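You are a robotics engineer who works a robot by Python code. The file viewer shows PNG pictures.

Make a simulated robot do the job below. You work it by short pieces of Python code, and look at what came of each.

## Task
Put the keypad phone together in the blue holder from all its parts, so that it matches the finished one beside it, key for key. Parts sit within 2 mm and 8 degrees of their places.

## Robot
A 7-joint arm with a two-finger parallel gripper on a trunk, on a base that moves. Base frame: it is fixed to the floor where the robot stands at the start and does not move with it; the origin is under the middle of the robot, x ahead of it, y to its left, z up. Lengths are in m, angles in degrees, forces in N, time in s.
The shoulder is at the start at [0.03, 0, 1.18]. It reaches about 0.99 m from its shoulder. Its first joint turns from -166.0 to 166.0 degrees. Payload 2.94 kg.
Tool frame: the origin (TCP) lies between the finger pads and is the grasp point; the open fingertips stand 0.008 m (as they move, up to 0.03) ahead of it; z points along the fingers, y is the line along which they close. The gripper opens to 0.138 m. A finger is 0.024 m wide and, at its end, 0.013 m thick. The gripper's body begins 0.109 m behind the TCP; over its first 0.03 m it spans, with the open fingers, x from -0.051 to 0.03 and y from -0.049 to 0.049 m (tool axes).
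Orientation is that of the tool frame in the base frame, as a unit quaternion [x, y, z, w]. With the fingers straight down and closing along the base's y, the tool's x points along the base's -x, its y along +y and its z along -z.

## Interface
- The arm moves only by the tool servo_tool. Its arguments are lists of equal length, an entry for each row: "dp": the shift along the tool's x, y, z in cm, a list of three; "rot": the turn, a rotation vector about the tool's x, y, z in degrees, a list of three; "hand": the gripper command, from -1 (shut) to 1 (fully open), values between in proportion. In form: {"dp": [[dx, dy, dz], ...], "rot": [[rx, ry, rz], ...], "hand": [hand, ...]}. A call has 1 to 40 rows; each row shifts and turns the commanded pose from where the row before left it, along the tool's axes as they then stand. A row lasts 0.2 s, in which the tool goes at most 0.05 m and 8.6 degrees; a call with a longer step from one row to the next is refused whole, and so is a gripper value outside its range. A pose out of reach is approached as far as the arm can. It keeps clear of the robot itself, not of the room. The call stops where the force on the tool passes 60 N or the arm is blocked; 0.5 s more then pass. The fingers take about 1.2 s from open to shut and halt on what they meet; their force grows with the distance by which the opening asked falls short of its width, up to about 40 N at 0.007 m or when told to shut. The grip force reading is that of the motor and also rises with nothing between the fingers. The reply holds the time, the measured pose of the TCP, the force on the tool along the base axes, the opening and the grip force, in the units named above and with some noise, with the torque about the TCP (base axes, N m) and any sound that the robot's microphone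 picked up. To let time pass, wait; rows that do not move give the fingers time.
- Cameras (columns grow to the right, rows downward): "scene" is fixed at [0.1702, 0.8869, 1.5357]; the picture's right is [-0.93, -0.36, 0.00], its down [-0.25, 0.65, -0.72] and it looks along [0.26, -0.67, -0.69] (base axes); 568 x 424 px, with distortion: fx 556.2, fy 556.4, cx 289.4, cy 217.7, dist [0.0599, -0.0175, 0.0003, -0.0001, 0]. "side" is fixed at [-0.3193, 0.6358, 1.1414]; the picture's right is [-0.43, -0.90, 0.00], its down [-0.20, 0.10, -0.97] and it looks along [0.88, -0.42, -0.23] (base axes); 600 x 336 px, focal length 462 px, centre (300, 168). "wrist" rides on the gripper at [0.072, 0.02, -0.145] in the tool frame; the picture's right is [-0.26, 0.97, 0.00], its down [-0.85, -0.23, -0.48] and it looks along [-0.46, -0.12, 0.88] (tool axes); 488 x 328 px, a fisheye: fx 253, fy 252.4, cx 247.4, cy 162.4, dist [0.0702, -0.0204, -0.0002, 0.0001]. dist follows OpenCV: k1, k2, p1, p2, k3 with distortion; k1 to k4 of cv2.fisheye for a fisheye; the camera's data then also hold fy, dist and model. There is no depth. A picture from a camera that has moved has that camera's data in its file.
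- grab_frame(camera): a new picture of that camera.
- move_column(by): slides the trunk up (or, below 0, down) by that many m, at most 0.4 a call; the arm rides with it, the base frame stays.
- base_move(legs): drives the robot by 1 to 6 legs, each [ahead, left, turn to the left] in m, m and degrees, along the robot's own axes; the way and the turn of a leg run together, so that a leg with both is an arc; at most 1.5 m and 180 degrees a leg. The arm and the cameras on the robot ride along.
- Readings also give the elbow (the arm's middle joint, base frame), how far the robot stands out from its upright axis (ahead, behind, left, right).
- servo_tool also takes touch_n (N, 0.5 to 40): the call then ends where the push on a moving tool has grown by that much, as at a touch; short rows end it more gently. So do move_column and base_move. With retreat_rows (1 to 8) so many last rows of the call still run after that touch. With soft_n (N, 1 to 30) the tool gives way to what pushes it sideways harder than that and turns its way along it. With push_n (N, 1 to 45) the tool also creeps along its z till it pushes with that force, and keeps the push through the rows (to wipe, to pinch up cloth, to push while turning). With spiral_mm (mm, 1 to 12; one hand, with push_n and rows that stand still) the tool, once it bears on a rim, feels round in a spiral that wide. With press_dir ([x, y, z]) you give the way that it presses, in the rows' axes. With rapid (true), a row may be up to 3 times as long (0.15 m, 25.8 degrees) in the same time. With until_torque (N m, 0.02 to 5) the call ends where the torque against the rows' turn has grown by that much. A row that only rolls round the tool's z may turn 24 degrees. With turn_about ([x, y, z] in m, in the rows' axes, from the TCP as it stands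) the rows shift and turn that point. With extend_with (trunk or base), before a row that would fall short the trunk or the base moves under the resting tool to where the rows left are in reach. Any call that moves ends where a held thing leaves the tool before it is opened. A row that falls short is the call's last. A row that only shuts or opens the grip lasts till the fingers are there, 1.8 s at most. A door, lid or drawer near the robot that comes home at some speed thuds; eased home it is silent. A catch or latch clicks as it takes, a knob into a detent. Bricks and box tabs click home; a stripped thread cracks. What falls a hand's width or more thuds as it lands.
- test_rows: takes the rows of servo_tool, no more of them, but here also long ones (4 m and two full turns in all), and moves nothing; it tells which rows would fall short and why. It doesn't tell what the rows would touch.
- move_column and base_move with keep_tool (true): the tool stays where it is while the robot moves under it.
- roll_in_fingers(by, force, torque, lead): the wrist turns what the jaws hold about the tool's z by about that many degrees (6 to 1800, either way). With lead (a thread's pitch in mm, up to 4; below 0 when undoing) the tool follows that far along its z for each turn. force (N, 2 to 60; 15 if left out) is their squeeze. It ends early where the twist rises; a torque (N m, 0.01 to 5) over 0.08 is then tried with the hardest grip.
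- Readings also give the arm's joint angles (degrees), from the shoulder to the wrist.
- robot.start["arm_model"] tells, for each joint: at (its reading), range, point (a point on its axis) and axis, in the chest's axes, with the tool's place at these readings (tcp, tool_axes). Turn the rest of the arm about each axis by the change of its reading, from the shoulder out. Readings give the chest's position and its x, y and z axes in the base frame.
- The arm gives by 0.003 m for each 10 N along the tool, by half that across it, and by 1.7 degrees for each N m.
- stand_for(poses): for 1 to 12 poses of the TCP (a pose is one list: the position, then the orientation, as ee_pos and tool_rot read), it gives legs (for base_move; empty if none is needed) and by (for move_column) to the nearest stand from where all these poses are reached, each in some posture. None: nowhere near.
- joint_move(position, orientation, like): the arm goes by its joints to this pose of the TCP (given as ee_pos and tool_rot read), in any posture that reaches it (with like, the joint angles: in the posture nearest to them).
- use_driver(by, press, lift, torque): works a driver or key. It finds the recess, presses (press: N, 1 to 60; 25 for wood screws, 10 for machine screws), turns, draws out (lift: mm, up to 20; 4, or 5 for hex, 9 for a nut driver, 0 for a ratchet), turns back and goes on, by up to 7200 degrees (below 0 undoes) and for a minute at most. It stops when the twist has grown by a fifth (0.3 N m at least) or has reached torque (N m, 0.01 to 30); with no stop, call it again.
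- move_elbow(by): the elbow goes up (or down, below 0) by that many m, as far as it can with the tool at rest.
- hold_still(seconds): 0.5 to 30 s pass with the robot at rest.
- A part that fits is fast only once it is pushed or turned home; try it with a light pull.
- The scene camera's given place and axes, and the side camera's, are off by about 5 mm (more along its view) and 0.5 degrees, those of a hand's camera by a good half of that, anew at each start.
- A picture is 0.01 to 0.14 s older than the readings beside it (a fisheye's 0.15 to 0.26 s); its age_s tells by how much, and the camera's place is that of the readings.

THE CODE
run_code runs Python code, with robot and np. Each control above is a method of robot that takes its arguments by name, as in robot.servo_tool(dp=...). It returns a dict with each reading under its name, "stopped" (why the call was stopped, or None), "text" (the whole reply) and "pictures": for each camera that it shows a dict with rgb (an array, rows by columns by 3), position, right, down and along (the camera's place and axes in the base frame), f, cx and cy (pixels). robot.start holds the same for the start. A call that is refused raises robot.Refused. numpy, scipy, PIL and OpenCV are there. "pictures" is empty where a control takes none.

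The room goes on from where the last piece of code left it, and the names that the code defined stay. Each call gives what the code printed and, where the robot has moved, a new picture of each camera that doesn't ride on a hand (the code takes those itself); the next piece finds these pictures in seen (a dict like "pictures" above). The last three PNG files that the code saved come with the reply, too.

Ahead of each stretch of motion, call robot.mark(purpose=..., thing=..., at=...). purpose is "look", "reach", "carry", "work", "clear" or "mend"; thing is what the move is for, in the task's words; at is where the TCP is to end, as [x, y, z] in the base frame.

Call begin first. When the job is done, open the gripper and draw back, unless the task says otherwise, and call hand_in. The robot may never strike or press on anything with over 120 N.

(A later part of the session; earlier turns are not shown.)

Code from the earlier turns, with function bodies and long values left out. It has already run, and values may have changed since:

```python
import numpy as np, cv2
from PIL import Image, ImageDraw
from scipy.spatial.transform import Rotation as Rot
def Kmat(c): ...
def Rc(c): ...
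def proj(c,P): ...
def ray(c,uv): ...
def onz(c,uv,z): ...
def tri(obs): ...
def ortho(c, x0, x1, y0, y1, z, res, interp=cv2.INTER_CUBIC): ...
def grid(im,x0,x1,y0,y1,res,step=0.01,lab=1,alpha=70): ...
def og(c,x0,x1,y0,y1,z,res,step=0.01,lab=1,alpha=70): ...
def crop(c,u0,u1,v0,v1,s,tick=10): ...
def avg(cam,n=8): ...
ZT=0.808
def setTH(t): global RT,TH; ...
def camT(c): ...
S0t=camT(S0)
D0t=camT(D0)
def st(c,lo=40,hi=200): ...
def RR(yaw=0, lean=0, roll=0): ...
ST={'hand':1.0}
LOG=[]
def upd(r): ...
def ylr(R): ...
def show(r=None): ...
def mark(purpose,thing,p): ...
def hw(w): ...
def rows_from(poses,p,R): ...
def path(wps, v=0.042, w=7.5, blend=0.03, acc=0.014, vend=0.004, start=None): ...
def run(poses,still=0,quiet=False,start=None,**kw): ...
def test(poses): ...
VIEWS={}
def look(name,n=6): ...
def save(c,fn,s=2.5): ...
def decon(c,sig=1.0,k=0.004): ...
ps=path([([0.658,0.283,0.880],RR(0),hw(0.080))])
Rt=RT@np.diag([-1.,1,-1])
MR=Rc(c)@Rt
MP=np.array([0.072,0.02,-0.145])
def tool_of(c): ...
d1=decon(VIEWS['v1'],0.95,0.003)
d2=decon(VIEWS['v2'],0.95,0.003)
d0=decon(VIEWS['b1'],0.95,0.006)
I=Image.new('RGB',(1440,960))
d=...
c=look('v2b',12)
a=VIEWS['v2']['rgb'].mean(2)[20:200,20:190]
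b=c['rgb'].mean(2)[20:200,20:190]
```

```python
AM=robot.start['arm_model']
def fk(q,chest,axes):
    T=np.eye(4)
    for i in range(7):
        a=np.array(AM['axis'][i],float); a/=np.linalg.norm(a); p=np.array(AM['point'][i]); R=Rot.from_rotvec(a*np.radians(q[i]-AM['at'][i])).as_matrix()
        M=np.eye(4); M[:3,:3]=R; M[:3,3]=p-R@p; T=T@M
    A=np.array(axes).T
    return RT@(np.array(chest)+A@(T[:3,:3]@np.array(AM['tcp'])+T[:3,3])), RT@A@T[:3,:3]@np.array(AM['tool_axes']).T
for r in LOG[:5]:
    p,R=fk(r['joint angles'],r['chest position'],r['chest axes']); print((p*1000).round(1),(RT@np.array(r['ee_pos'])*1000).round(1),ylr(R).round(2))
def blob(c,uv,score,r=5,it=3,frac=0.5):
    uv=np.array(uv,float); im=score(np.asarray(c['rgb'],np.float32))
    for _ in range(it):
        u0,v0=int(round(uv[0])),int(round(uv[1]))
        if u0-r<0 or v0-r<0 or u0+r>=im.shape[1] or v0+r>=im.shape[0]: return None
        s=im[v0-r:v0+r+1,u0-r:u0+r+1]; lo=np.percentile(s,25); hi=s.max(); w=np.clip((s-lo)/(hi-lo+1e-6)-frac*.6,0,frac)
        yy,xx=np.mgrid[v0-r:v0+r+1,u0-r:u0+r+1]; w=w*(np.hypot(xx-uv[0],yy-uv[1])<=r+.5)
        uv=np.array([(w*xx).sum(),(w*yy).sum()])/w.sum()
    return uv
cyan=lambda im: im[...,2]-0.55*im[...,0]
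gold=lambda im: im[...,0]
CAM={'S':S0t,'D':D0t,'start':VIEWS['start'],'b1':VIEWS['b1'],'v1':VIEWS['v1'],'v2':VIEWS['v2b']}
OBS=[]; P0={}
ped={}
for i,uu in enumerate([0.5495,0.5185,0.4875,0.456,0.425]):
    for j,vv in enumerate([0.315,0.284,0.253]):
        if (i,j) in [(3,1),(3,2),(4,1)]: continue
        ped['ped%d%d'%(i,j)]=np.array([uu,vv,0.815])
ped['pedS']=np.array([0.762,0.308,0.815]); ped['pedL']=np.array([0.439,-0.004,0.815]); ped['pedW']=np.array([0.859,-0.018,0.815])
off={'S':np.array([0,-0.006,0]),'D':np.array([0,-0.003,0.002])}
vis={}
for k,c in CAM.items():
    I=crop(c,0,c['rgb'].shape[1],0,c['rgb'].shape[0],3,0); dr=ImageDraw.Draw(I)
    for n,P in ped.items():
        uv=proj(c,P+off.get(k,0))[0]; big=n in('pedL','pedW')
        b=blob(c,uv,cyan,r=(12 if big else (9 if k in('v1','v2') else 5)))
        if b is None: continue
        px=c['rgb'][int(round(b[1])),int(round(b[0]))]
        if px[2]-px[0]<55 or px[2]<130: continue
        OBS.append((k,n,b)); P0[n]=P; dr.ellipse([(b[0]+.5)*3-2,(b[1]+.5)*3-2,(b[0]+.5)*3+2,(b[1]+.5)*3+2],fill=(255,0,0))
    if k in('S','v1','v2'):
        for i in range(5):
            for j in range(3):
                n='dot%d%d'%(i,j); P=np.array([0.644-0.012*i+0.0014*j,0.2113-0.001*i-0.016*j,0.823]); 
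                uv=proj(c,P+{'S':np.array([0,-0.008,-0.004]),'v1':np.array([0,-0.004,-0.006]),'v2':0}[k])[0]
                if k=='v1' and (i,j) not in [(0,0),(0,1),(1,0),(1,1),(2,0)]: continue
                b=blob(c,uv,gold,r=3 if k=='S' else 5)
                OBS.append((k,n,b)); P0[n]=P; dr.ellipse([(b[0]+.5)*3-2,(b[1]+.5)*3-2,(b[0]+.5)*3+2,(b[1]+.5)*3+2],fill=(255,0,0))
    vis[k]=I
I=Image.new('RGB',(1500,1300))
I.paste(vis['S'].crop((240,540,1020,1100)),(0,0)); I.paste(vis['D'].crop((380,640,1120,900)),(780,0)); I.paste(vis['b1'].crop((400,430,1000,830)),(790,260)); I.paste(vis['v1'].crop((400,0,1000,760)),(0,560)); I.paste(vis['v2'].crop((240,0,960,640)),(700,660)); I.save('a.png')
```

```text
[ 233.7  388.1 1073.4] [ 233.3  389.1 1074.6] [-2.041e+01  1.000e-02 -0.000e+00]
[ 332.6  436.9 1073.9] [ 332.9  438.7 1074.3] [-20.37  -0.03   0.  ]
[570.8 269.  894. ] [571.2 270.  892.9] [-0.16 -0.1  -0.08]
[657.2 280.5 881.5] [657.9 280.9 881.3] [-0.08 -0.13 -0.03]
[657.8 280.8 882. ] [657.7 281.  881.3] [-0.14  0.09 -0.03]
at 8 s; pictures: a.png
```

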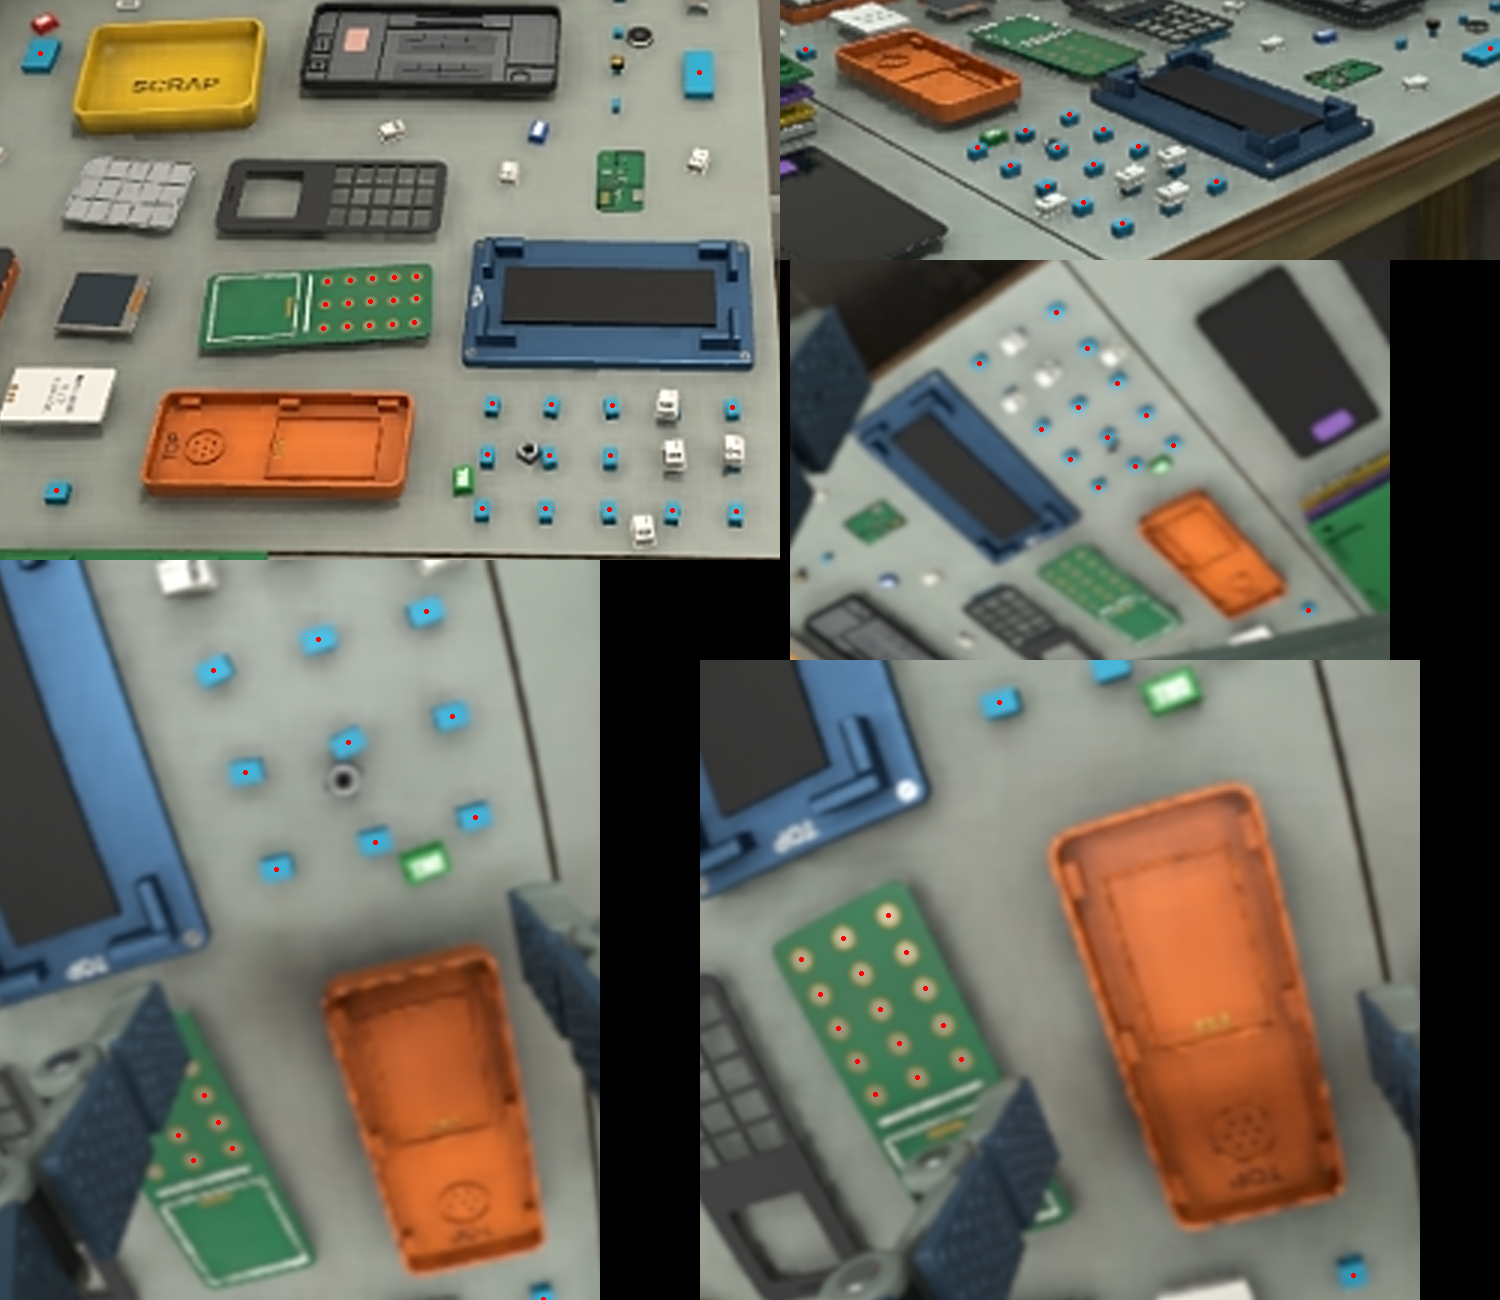

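```python
from scipy.optimize import least_squares
FING=[(0.1379,[(147.2,157.8),(160,185),(346.5,109),(349.7,141.5)]),(0.0858,[(185.3,139.5),(196.3,166),(302,109.5),(307.7,139.5)]),(0.0809,[(188.7,138.3),(199.5,165),(298.7,109.8),(304.3,140)])]
WI={k:VIEWS['v1'][k] for k in ('f','fy','cx','cy','dist','model')}
def wcam(p,R,m):
    M=Rot.from_rotvec(m[3:]).as_matrix()@MR@R.T
    return dict(WI,position=p+R@(MP+m[:3]),right=M[0],down=M[1],along=M[2])
def pert(c,x):
    M=Rot.from_rotvec(x[3:]).as_matrix()@Rc(c); return dict(c,position=c['position']+x[:3],right=M[0],down=M[1],along=M[2])
def BA(wv,obs,verbose=True):
    names=sorted({n for _,n,_ in obs}); ni={n:i for i,n in enumerate(names)}
    nf=len(FING)
    def unpack(x):
        m=x[:6]; cams={'S':pert(S0t,x[6:12]),'D':pert(D0t,x[12:18])}; o=18; tl={}
        for k in wv:
            c=CAM[k]; R=Rot.from_rotvec(x[o+3:o+6]).as_matrix()@tool_of(c)[1]; p=c['tp']+x[o:o+3]; cams[k]=wcam(p,R,m); tl[k]=(p,R,x[o:o+6]); o+=6
        fz=x[o:o+nf+2]; o+=nf+2
        return m,cams,tl,fz,x[o:].reshape(-1,3)
    byc={k:[(ni[n],b) for kk,n,b in obs if kk==k] for k in ['S','D']+wv}
    def res(x,det=False):
        m,cams,tl,fz,P=unpack(x); R=[]; D={}
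        for k,l in byc.items():
            if not l: continue
            e=proj(cams[k],P[[i for i,_ in l]])-np.array([b for _,b in l]); D[k]=e; R.append(e.ravel()/(0.3 if k!='D' else 0.5))
        c0=wcam(np.zeros(3),np.eye(3),m); fe=[]
        for i,(w,uv) in enumerate(FING):
            a=0.012+fz[-1]; h=w/2+fz[-2]
            e=proj(c0,[[a,-h,fz[i]],[-a,-h,fz[i]],[a,h,fz[i]],[-a,h,fz[i]]])-np.array(uv); R.append(e.ravel()/0.5); fe.append(e)
        D['fing']=np.vstack(fe)
        R+= [[(fz[0]-0.008)/0.0005,fz[-1]/0.0005,fz[-2]/0.0005],m[:3]/0.003,m[3:]/np.radians(.3),x[6:9]/0.006,x[9:12]/np.radians(.5),x[12:15]/0.006,x[15:18]/np.radians(.5)]
        for k in wv: R+=[tl[k][2][:3]/0.001,tl[k][2][3:]/np.radians(.12)]
        for pre in ('ped','dot'):
            z=np.array([P[ni[n],2] for n in names if n.startswith(pre)]); R.append((z-z.mean())/0.0003)
        return D if det else np.concatenate(R)
    x0=np.r_[np.zeros(18+6*len(wv)),[0.008]+[0.02]*(nf-1),0,0,np.concatenate([P0[n] for n in names])]
    s=least_squares(res,x0,x_scale=0.001,loss='soft_l1'); m,cams,tl,fz,P=unpack(s.x)
    if verbose:
        print('cost',s.cost,'mount mm',(m[:3]*1000).round(2),'deg',np.degrees(m[3:]).round(2),'fz',(fz*1000).round(1))
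        print('S',(s.x[6:9]*1000).round(1),np.degrees(s.x[9:12]).round(2),'D',(s.x[12:15]*1000).round(1),np.degrees(s.x[15:18]).round(2))
        for k in wv: print(k,'tool-ee',(tl[k][2][:3]*1000).round(1),'camrep-ee',((tool_of(CAM[k])[0]-CAM[k]['tp'])*1000).round(1),np.degrees(tl[k][2][3:]).round(2))
        for k,e in res(s.x,True).items(): print(k,len(e),np.sqrt((e**2).mean()).round(2),np.abs(e).max().round(2))
    return m,cams,tl,dict(zip(names,P))
MNT,cams,tl,LM=BA(['start','b1','v1','v2'],OBS)
for n,P in LM.items(): print(n,(P*1000).round(1))
```

```text
cost 13.589186969012955 mount mm [-2.69 -1.31  1.59] deg [-0.02 -0.19  0.2 ] fz [ 7.9 25.2 25.8  0.4 -0.2]
S [ 1.9 15.  -0.4] [-0.07  0.18  0.29] D [-1.6  2.4 -4.5] [0.1  0.   0.09]
start tool-ee [-0.  -0.5 -0.2] camrep-ee [-0.1 -1.  -0.2] [-0.01  0.01 -0.03]
b1 tool-ee [ 0.3  0.3 -0.3] camrep-ee [-1.5 -1.6 -1.4] [ 0.05 -0.01 -0.01]
v1 tool-ee [-1.3 -0.6  1. ] camrep-ee [-2.1 -1.6  1.7] [ 0.01  0.01 -0.01]
v2 tool-ee [ 0.6  0.5 -0.1] camrep-ee [-1.   2.1  3.4] [ 0.   -0.01  0.03]
S 30 0.06 0.23
D 14 0.2 0.88
start 13 0.09 0.32
b1 13 0.08 0.17
v1 15 0.05 0.1
v2 18 0.03 0.07
fing 12 0.23 0.41
dot00 [652.3 204.4 805.8]
dot01 [653.9 187.5 805.8]
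dot02 [655.5 170.4 805.8]
dot10 [639.8 203.2 805.8]
dot11 [641.3 186.2 805.8]
dot12 [642.7 169.4 805.8]
dot20 [627.1 202.1 805.8]
dot21 [628.8 185.  805.8]
dot22 [630.2 168.2 805.8]
dot30 [614.6 200.9 805.8]
dot31 [616.1 183.9 805.8]
dot32 [617.7 167.  805.8]
dot40 [602.  199.8 805.8]
dot41 [603.6 182.8 805.8]
dot42 [605.1 165.9 805.8]
ped00 [554.6 316.1 803.5]
ped01 [554.7 284.  803.5]
ped02 [555.  252.  803.5]
ped10 [522.5 315.9 803.5]
ped11 [522.7 283.9 803.5]
ped12 [523.1 251.7 803.5]
ped20 [490.5 315.7 803.4]
ped21 [490.8 283.6 803.5]
ped22 [491.  251.6 803.5]
ped30 [458.3 315.6 803.5]
ped40 [426.1 315.3 803.5]
ped42 [426.7 251.1 803.5]
pedL [442.2 -13.3 803.5]
pedS [771.2 309.5 803.5]
pedW [871.5 -20.8 803.5]
at 8 s; pictures: none, as the robot has not moved
```

```python
ZT=0.7995
SC=dict(cams['S']); DC=dict(cams['D'])
V={}
for k in ['b1','v1','v2']:
    V[k]=dict(cams[k],rgb=decon(CAM[k],0.95,0.003)['rgb'])
def hcat(ims,fn,cols=None):
    cols=cols or len(ims); w=max(i.size[0] for i in ims); h=max(i.size[1] for i in ims); rows=(len(ims)+cols-1)//cols
    I=Image.new('RGB',(w*cols,h*rows))
    for i,m in enumerate(ims): I.paste(m,(w*(i%cols),h*(i//cols)))
    I.save(fn)
hcat([og(c,0.585,0.745,0.24,0.325,0.817,0.00017,0.01,1,50) for c in (V['v1'],V['v2'],SC)],'a.png')
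hcat([og(c,0.41,0.585,0.13,0.235,0.812,0.0002,0.01,1,50) for c in (V['v1'],V['v2'],SC)],'b.png')
hcat([crop(DC,225,330,220,280,12),crop(DC,140,245,215,275,12)],'c.png',1)
```

```text
at 8 s; pictures: a.png, b.png, c.png
```

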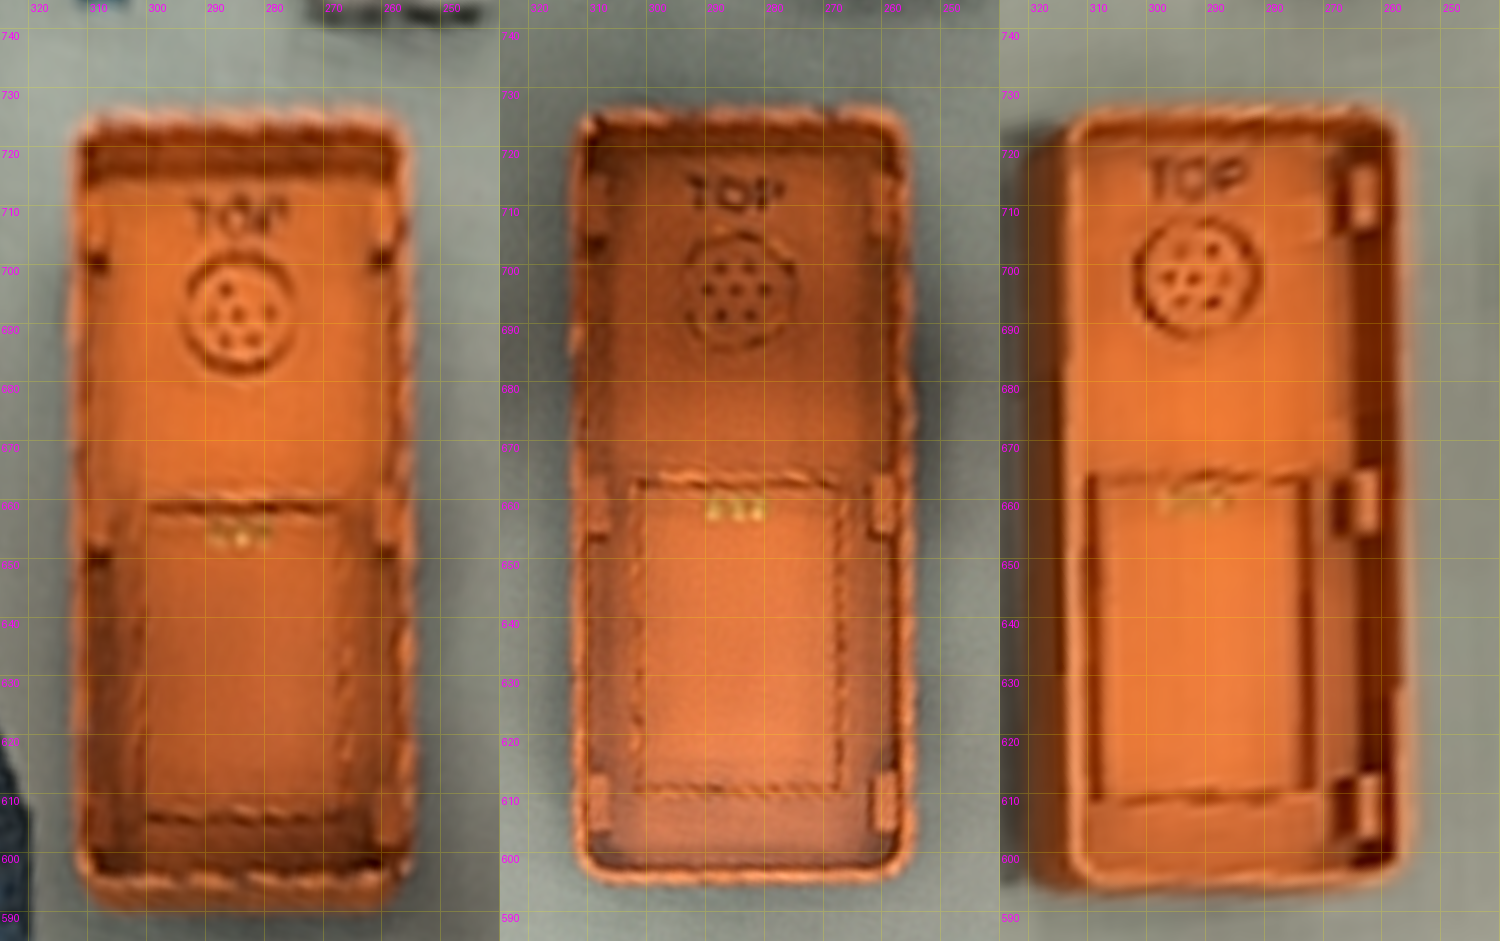

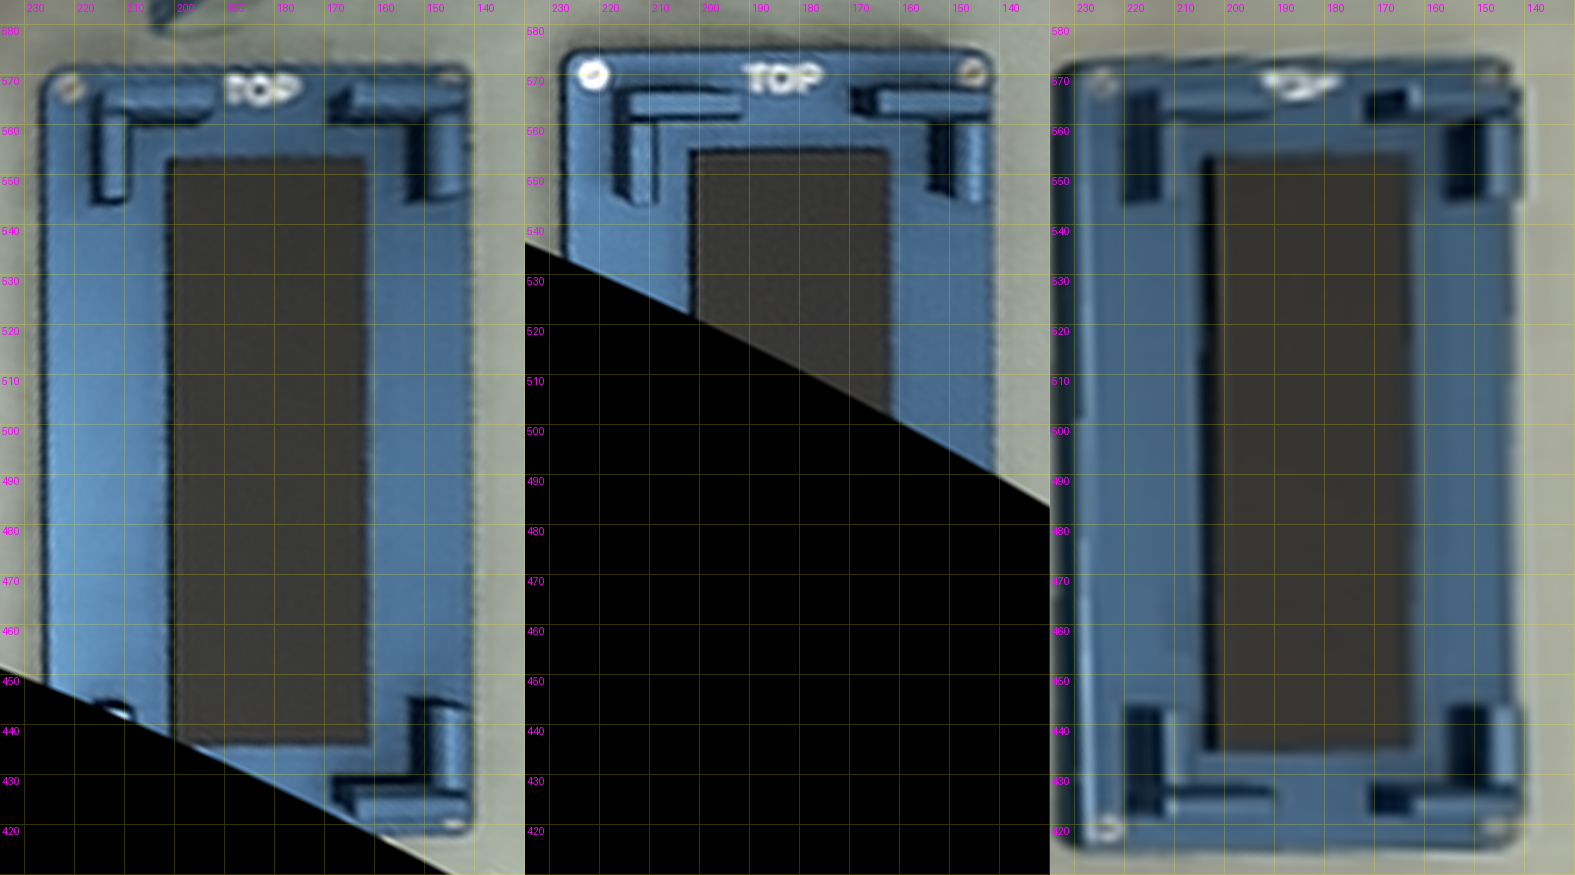

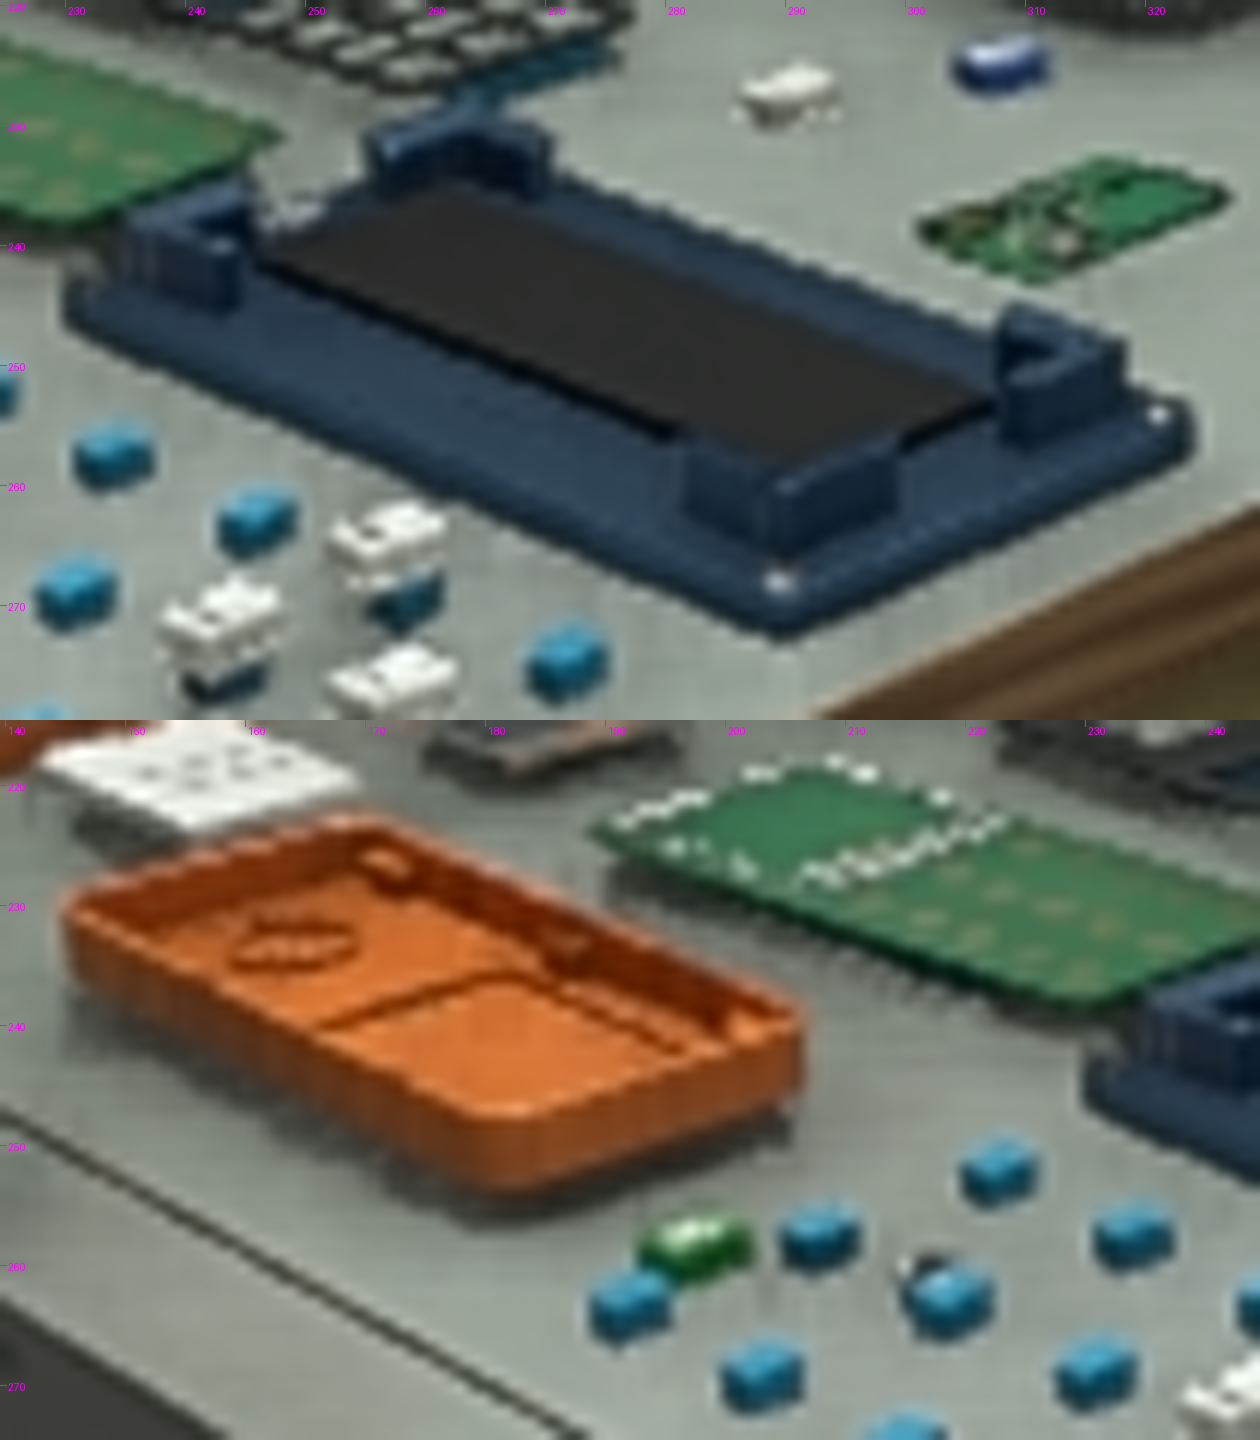

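```python
vis_src=r'''
from scipy.ndimage import map_coordinates
def samp(c,uv):
    im=np.asarray(c['rgb'],np.float32); sh=uv.shape[:-1]; q=uv.reshape(-1,2)
    o=cv2.remap(im,q[:,0].astype(np.float32).reshape(-1,1) if len(q)<30000 else q[:,0].astype(np.float32).reshape(sh),q[:,1].astype(np.float32).reshape(-1,1) if len(q)<30000 else q[:,1].astype(np.float32).reshape(sh),cv2.INTER_CUBIC)
    return o.reshape(sh+(3,))
def rect_pts(c,x,h,rc,n=24,sides=(0,1,2,3)):
    u,v,yaw,L,W,z=x; a=np.radians(yaw); e1=np.array([np.cos(a),np.sin(a),0]); e2=np.array([-np.sin(a),np.cos(a),0]); C=np.array([u,v,z]); P=[];N=[];S=[]
    for s,(nn,tt,d,l) in enumerate([(e1,e2,L/2,W/2),(e2,e1,W/2,L/2),(-e1,e2,L/2,W/2),(-e2,e1,W/2,L/2)]):
        if s not in sides: continue
        t=np.linspace(-l+rc,l-rc,n); Q=C+nn*d+t[:,None]*tt
        if (np.asarray(c['position'])-(C+nn*d))@nn>0: Q=Q-np.array([0,0,h])
        P.append(Q);N.append(np.tile(nn,(n,1)));S+=[s]*n
    return np.vstack(P),np.vstack(N),np.array(S)
def fit_rect(cs,x0,h,rc,score,free=(0,1,2,3,4),rng=(0.003,0.0015,0.001),sides=(0,1,2,3),thr=8,vb=True):
    x=np.array(x0,float); free=list(free)
    for R_ in rng:
        obs=[]
        for c in cs:
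            P,N,S=rect_pts(c,x,h,rc,sides=sides); t=np.arange(-R_-0.0006,R_+0.00061,0.0001)
            uv=proj(c,(P[:,None]+N[:,None]*t[None,:,None]).reshape(-1,3)).reshape(len(P),len(t),2)
            sc=score(samp(c,uv)); g=sc[:,:-12]-sc[:,12:]; tt=t[6:-6]; k=g.argmax(1); gm=g.max(1)
            w=np.clip(g-0.6*gm[:,None],0,None)*(np.abs(tt[None]-tt[k][:,None])<0.0012); d=(w*tt).sum(1)/(w.sum(1)+1e-9)
            H,Wd=c['rgb'].shape[:2]; ins=((uv>1)&(uv<np.array([Wd-2,H-2]))).all((1,2))
            ok=(gm>thr)&(k>0)&(k<len(tt)-1)&ins
            obs.append((c,proj(c,P+N*d[:,None]),ok,S))
        def res(y,det=False):
            xx=x.copy(); xx[free]=y; r=[]
            for c,uv,ok,S in obs:
                P,N,_=rect_pts(c,xx,h,rc,sides=sides); D=ray(c,uv); o=np.asarray(c['position']); Q=o+D*((P[:,2]-o[2])/D[:,2])[:,None]
                r.append((((Q-P)*N).sum(1)*1000)[ok])
            return r if det else np.concatenate(r+[(y-np.array(x0)[free])*np.array([30,30,.03,30,30,30])[free]])
        s=least_squares(res,x[free],loss='cauchy',f_scale=0.25,x_scale=np.array([.001,.001,1,.001,.001,.001])[free]); x[free]=s.x
    if vb:
        print('rect u %.2f v %.2f yaw %.2f L %.2f W %.2f z %.2f'%tuple(x*[1e3,1e3,1,1e3,1e3,1e3]),[[(int((S[ok]==q).sum()),round(float(np.median(r[S[ok]==q])),2) if (S[ok]==q).any() else None) for q in sides] for (c,uv,ok,S),r in zip(obs,res(s.x,True))])
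    return x
def rect_draw(I,box,res,x,col=(0,255,255)):
    u,v,yaw,L,W=x[:5]; a=np.radians(yaw); e1=np.array([np.cos(a),np.sin(a)]); e2=np.array([-np.sin(a),np.cos(a)]); d=ImageDraw.Draw(I)
    q=[np.array([u,v])+e1*L/2*i+e2*W/2*j for i,j in [(1,1),(1,-1),(-1,-1),(-1,1),(1,1)]]
    d.line([((box[3]-p[1])/res-.5,(box[1]-p[0])/res-.5) for p in q],fill=col); return I
def tipz(w): return 0.030-(0.072-np.sqrt(0.072**2-(w/2-0.0172)**2))
def locate(c,vb=True,skip=()):
    R=tool_of(c)[1]; p0=c['tp'].copy(); p=p0.copy(); ob=[]
    for it in range(2):
        cc=wcam(p,R,MNT); ob=[]
        for n,P in LM.items():
            if not n.startswith('ped') or n in skip or n in('pedL','pedW'): continue
            uv=proj(cc,P)[0]; dist=np.linalg.norm(P-cc['position']); 
            if (P-cc['position'])@cc['along']<0.05: continue
            b=blob(c,uv,cyan,r=int(np.ceil(253*0.0065/dist))+2)
            if b is None or not np.isfinite(b).all() or np.linalg.norm(b-uv)>(7 if it==0 else 1.2): continue
            px=c['rgb'][int(round(b[1])),int(round(b[0]))]
            if px[2]-px[0]<70 or px[2]<140: continue
            ob.append((n,P,b))
        if len(ob)<2: break
        f=lambda q: np.r_[(proj(wcam(q,R,MNT),[o[1] for o in ob])-np.array([o[2] for o in ob])).ravel()/0.15,(q-p0)/0.001]
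        s=least_squares(f,p,loss='cauchy',x_scale=0.001); p=s.x
    if vb: print('locate n',len(ob),'tool',(p*1000).round(2),'-ee',((p-p0)*1000).round(2),'ylr',ylr(R).round(2),'medres',np.median(np.abs(f(p)[:-3])*0.15).round(2) if len(ob)>=2 else None)
    return p,R
def see(name,n=10,loc=True,k=0.004):
    c=look(name,n); p,R=locate(c) if loc else (c['tp'].copy(),tool_of(c)[1])
    d=dict(wcam(p,R,MNT),rgb=decon(c,0.95,k)['rgb'],raw=c['rgb'],tp=p,tR=R,w=c['w'],ee=c['tp']); V[name]=d; ST['p'],ST['R']=p,R; return d
orange=lambda im: im[...,0]-im[...,2]
dark=lambda im: -im.mean(-1)
bright=lambda im: im.mean(-1)
green=lambda im: im[...,1]-im[...,0]
'''
open('vis.py','w').write(vis_src); exec(vis_src)
xs=fit_rect([V['v1'],V['v2'],SC],[0.661,0.2835,0,0.133,0.058,0.8155],0.012,0.007,orange,free=range(6))
xs2=fit_rect([V['v2']],xs,0.012,0.007,orange)
xp=fit_rect([V['v1'],V['v2'],SC,V['b1']],[0.495,0.181,0.3,0.119,0.040,0.8095],0.0,0.003,lambda im:im[...,0]-im[...,2],free=range(6),thr=5)
locate(VIEWS['v1']); print(tl['v1'][0],tl['v2'][0])
```

```text
rect u 661.04 v 283.73 yaw 0.28 L 131.90 W 58.14 z 816.59 [[(22, -0.2), (24, 0.09), (24, 0.05), (24, -0.0)], [(24, -0.0), (24, 0.06), (24, 0.05), (24, -0.02)], [(24, 0.18), (24, -0.21), (18, -0.37), (24, -0.03)]]
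rect u 660.99 v 283.77 yaw 0.34 L 131.91 W 58.19 z 816.59 [[(24, 0.01), (24, -0.0), (24, -0.0), (24, 0.01)]]
rect u 494.54 v 179.10 yaw 0.39 L 120.09 W 40.91 z 807.20 [[(24, 0.08), (23, -0.1), (19, -0.03), (24, -0.05)], [(24, -0.08), (6, -0.05), (0, None), (11, 0.12)], [(24, -0.04), (16, 0.29), (24, 0.0), (22, 0.11)], [(15, 0.02), (20, 0.08), (19, 0.11), (18, -0.07)]]
locate n 10 tool [569.88 269.42 894.06] -ee [-1.28 -0.61  1.16] ylr [-0.08  0.02 -0.23] medres 0.03
[0.56990629 0.26940492 0.89387989] [0.65830441 0.28156093 0.88124571]
at 8 s; pictures: none, as the robot has not moved
```

```python
ST['p'],ST['R']=tl['v2'][0].copy(),tl['v2'][1].copy()
g=np.array([0.661,0.2837,0.8355])
mark('reach','back shell',g)
run(path([(g+[0,0,0.02],RR(0.35),hw(0.072)),(g,)],v=0.025))
c=see('sh0'); 
xs3=fit_rect([c],xs2,0.012,0.007,orange,free=(0,1,2,5))
def hand(w,n=1,**kw):
    h=hw(w) if w>=0 else -1.0
    r=upd(robot.servo_tool(dp=[[0,0,0]]*n,rot=[[0,0,0]]*n,hand=[h]*n,**kw)); ST['hand']=h; show(); return r
r=hand(0.054); print(r['text'])
c=see('sh1'); save(c,'a.png')
```

```text
t 9.0 p [659.  286.7 835.4] ylr [ 0.33  0.11 -0.02] F [-0.1 -0.3 -0.9] T [ 0.03  0.01 -0.02] w 72.2 gf 0.1 stop None []
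locate n 1 tool [658.97 286.66 835.4 ] -ee [0. 0. 0.] ylr [ 0.49  0.1  -0.06] medres None
rect u 659.92 v 285.90 yaw 0.51 L 131.91 W 58.19 z 815.45 [[(24, 0.02), (24, -0.03), (24, 0.0), (24, -0.0)]]
t 10.1 p [658.9 286.7 835.2] ylr [ 0.33  0.11 -0.02] F [0.3 0.7 0.1] T [-0.02  0.02 -0.02] w 57.9 gf 19.7 stop None []
t: 10.1
ee_pos: [0.5176, 0.4984, 0.8352]
tool_rot: [-0.18, 0.984, 0.0, 0.001]
wrist_force: [0.0, 0.8, 0.1]
mean force: [-0.05, -0.03, -0.13]
wrist_torque: [-0.03, 0.01, -0.02]
grip_width: 0.0579
gripper_force: 19.7
joint angles: [-46.8, 58.0, -2.4, 79.5, 2.9, 42.5, 22.6]
elbow: [0.3315, 0.3159, 1.3406]
joints allow a turn about the tool's z of: [180.0, -230.0]
trunk travel left (down, up): [-0.4, 0.054]
robot x, y, heading: [0.0762, 0.082, -0.0]
stands out: [0.495, 0.283, 0.471, 0.283]
chest position: [0.0769, 0.0808, 1.1802]
chest axes: [[1.0, -0.001, 0.0], [0.001, 1.0, 0.0], [0.0, 0.0, 1.0]]
locate n 1 tool [658.88 286.7  835.2 ] -ee [0. 0. 0.] ylr [ 0.49  0.1  -0.06] medres None
at 10 s; pictures: scene, side, a.png
```

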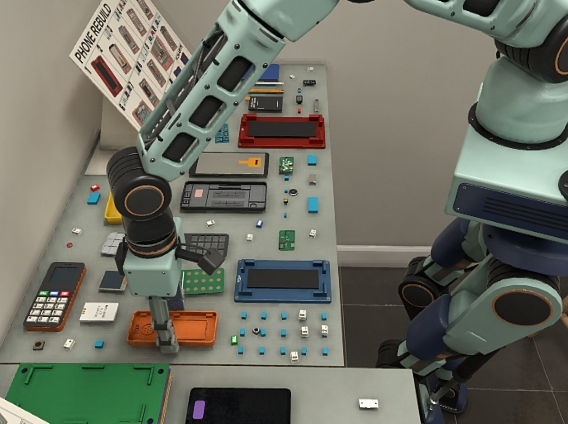

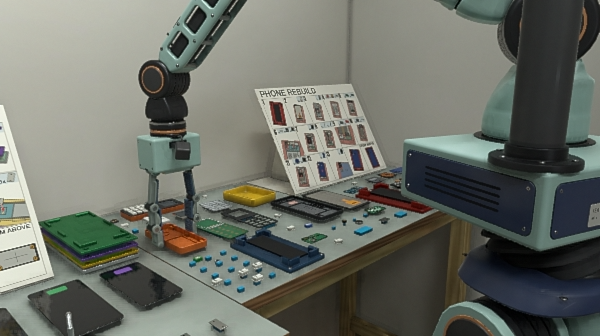

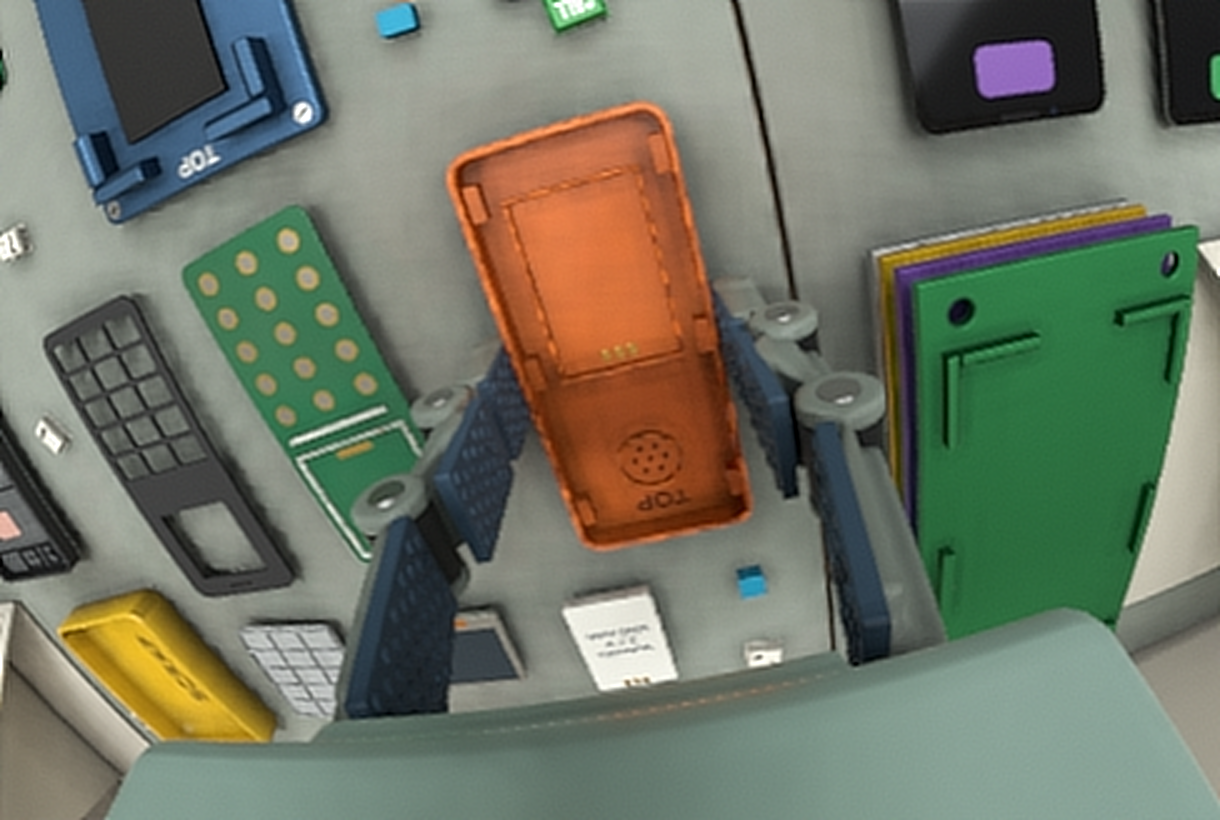

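```python
c=V['sh1']; xh=fit_rect([c],xs3,0.012,0.007,orange,free=(0,1,2,5))
off=np.array([xh[0],xh[1],xh[5]])-c['tp']; print('in hand',off*1000, xh[2]-ylr(c['tR'])[0])
ST['p']=ST['p']+np.array([0.00108,-0.00213,0.00114])
tg=np.array([0.4945,0.1795,0.833])-off
mark('carry','back shell',tg-[0,0,0.013])
run(path([(ST['p']+[0,0,0.035],),(tg+[0,0,0.02],RR(0.4)),(tg,)],blend=0.02))
c=see('sh2',12); save(c,'a.png')
xh2=fit_rect([c],[tg[0]+off[0],tg[1]+off[1],0.4,xh[3],xh[4],c['tp'][2]+off[2]],0.012,0.007,orange,free=(0,1,2,5))
print((np.array([xh2[0],xh2[1],xh2[5]])-c['tp'])*1000)
og(c,0.40,0.59,0.125,0.235,0.8055,0.0002,0.01,1,50).save('b.png')
```

```text
rect u 659.81 v 286.60 yaw 0.56 L 131.91 W 58.19 z 817.51 [[(24, 0.05), (23, -0.12), (24, 0.02), (24, -0.07)]]
in hand [  0.93590016  -0.09847003 -17.68648987] 0.0705885710389505
t 12.8 p [493.  180.1 850.3] ylr [ 0.33 -0.2   0.15] F [ 0.6 -0.1  0. ] T [ 0.03  0.01 -0.01] w 57.9 gf 19.3 stop None []
locate n 11 tool [493.81 179.53 849.69] -ee [ 0.79 -0.6  -0.61] ylr [ 0.44 -0.22 -0.02] medres 0.09
rect u 494.51 v 179.48 yaw 0.52 L 131.91 W 58.19 z 832.07 [[(24, 0.0), (23, -0.01), (24, -0.01), (24, 0.03)]]
[  0.69836278  -0.04575867 -17.62456903]
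at 13 s; pictures: scene, side, a.png, b.png
```

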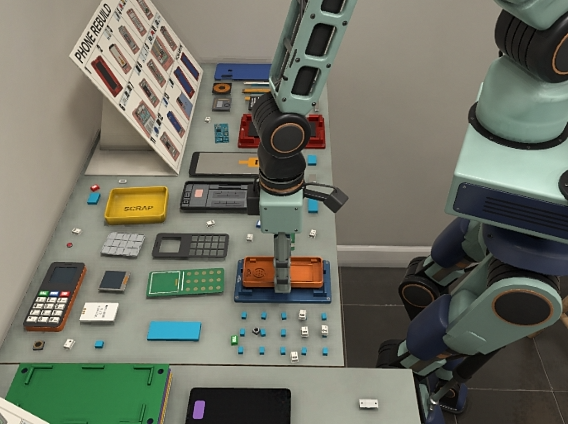

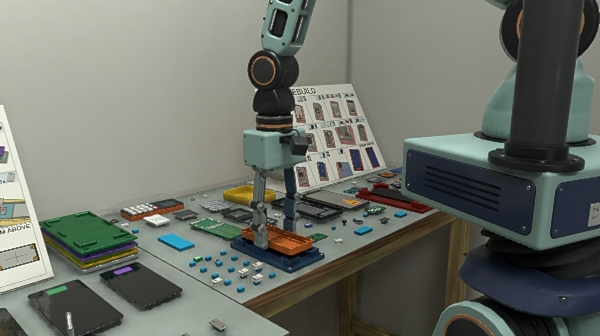

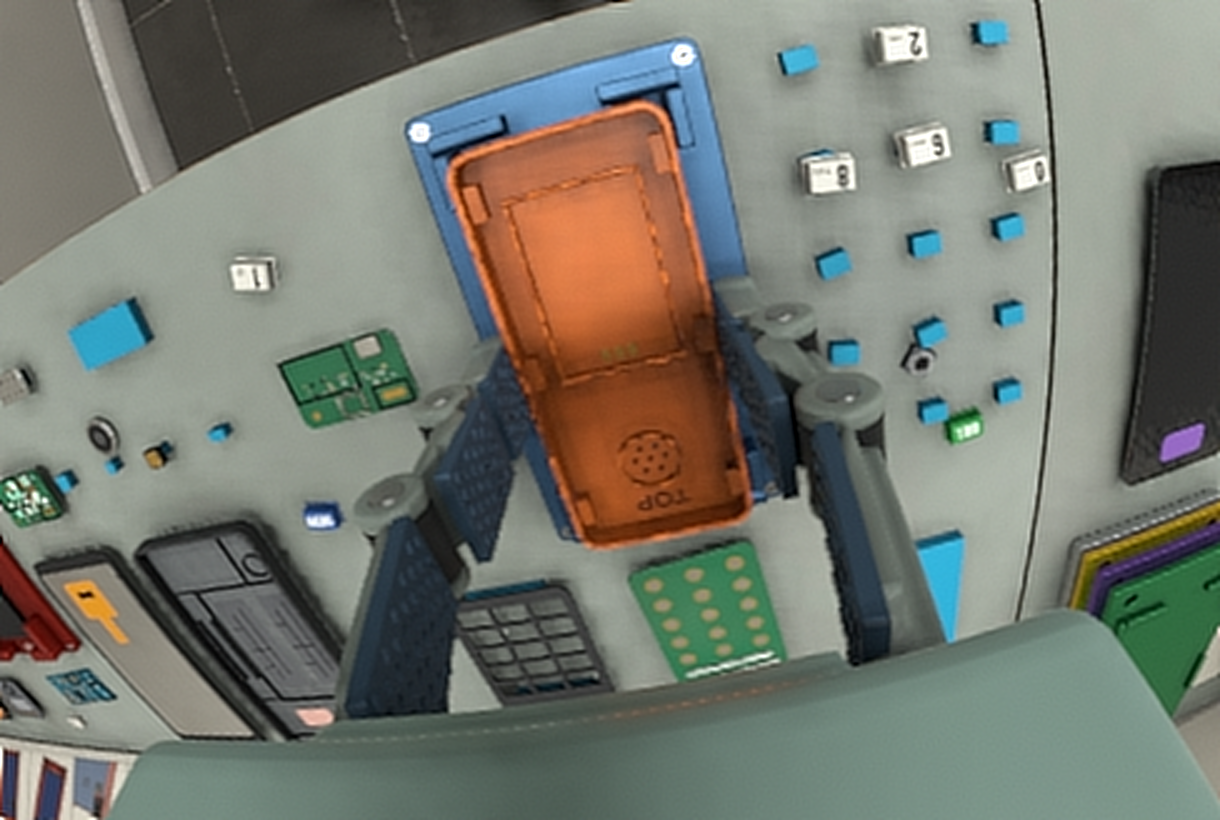

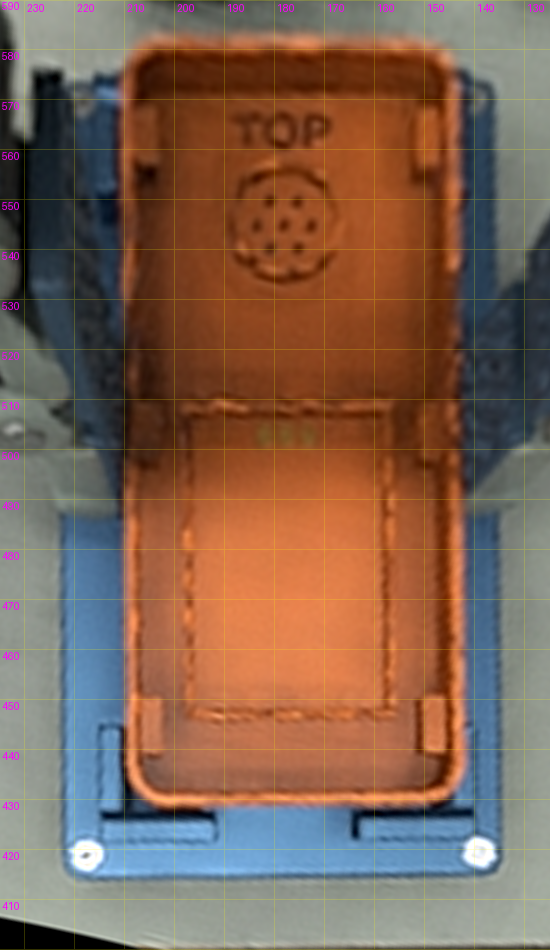

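```python
c=V['sh2']
hcat([og(c,0.41,0.49,0.235,0.335,0.808,0.00012,0.01,1,30),og(c,0.42,0.50,-0.075,0.09,0.804,0.00018,0.01,1,30)],'b.png')
p=ST['p'].copy(); tg=p+[0.0001,-0.0005,-0.0145]
ps=[(p+[0.0001,-0.0005,-0.002],RR(0.35),ST['hand'])]+[(tg+[0,0,z],RR(0.35),ST['hand']) for z in np.linspace(0.009,0,7)]
r=run(ps,touch_n=6); print(r['text'])
c=see('sh3',10); save(c,'a.png')
xh3=fit_rect([c],[0.4945,0.179,0.4,xh[3],xh[4],c['tp'][2]-0.0176],0.012,0.007,orange,free=(0,1,2,5))
```

```text
t 14.4 p [492.8 180.3 844.7] ylr [ 0.22 -0.09  0.13] F [-0.   2.2  0.1] T [ 0.07 -0.03 -0.09] w 57.9 gf 19.4 stop stopped in row 5: the force on the tool changed by as much as was asked; the commanded pose now lies on the row's line, as far along as the tool got []
t: 14.4
ee_pos: [0.399, 0.3408, 0.8447]
tool_rot: [-0.179, 0.984, 0.001, -0.001]
wrist_force: [-0.8, 2.1, 0.1]
wrist_torque: [0.08, 0.0, -0.09]
grip_width: 0.0579
gripper_force: 19.4
joint angles: [-42.8, 38.7, -1.8, 123.4, 4.4, 18.0, 16.5]
elbow: [0.2924, 0.2522, 1.4409]
joints allow a turn about the tool's z of: [210.0, -250.0]
trunk travel left (down, up): [-0.401, 0.053]
robot x, y, heading: [0.0762, 0.082, -0.0]
stands out: [0.377, 0.283, 0.314, 0.283]
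chest position: [0.0765, 0.0813, 1.1796]
chest axes: [[1.0, -0.001, 0.0002], [0.001, 1.0, -0.0002], [-0.0002, 0.0002, 1.0]]
stopped in row 5: the force on the tool changed by as much as was asked; the commanded pose now lies on the row's line, as far along as the tool got
locate n 11 tool [494.1  178.66 844.86] -ee [ 1.33 -1.67  0.16] ylr [ 0.23 -0.11  0.11] medres 0.04
rect u 494.87 v 178.70 yaw 0.25 L 131.91 W 58.19 z 827.44 [[(24, 0.04), (24, -0.09), (24, 0.02), (24, -0.04)]]
at 14 s; pictures: scene, side, b.png, a.png
```

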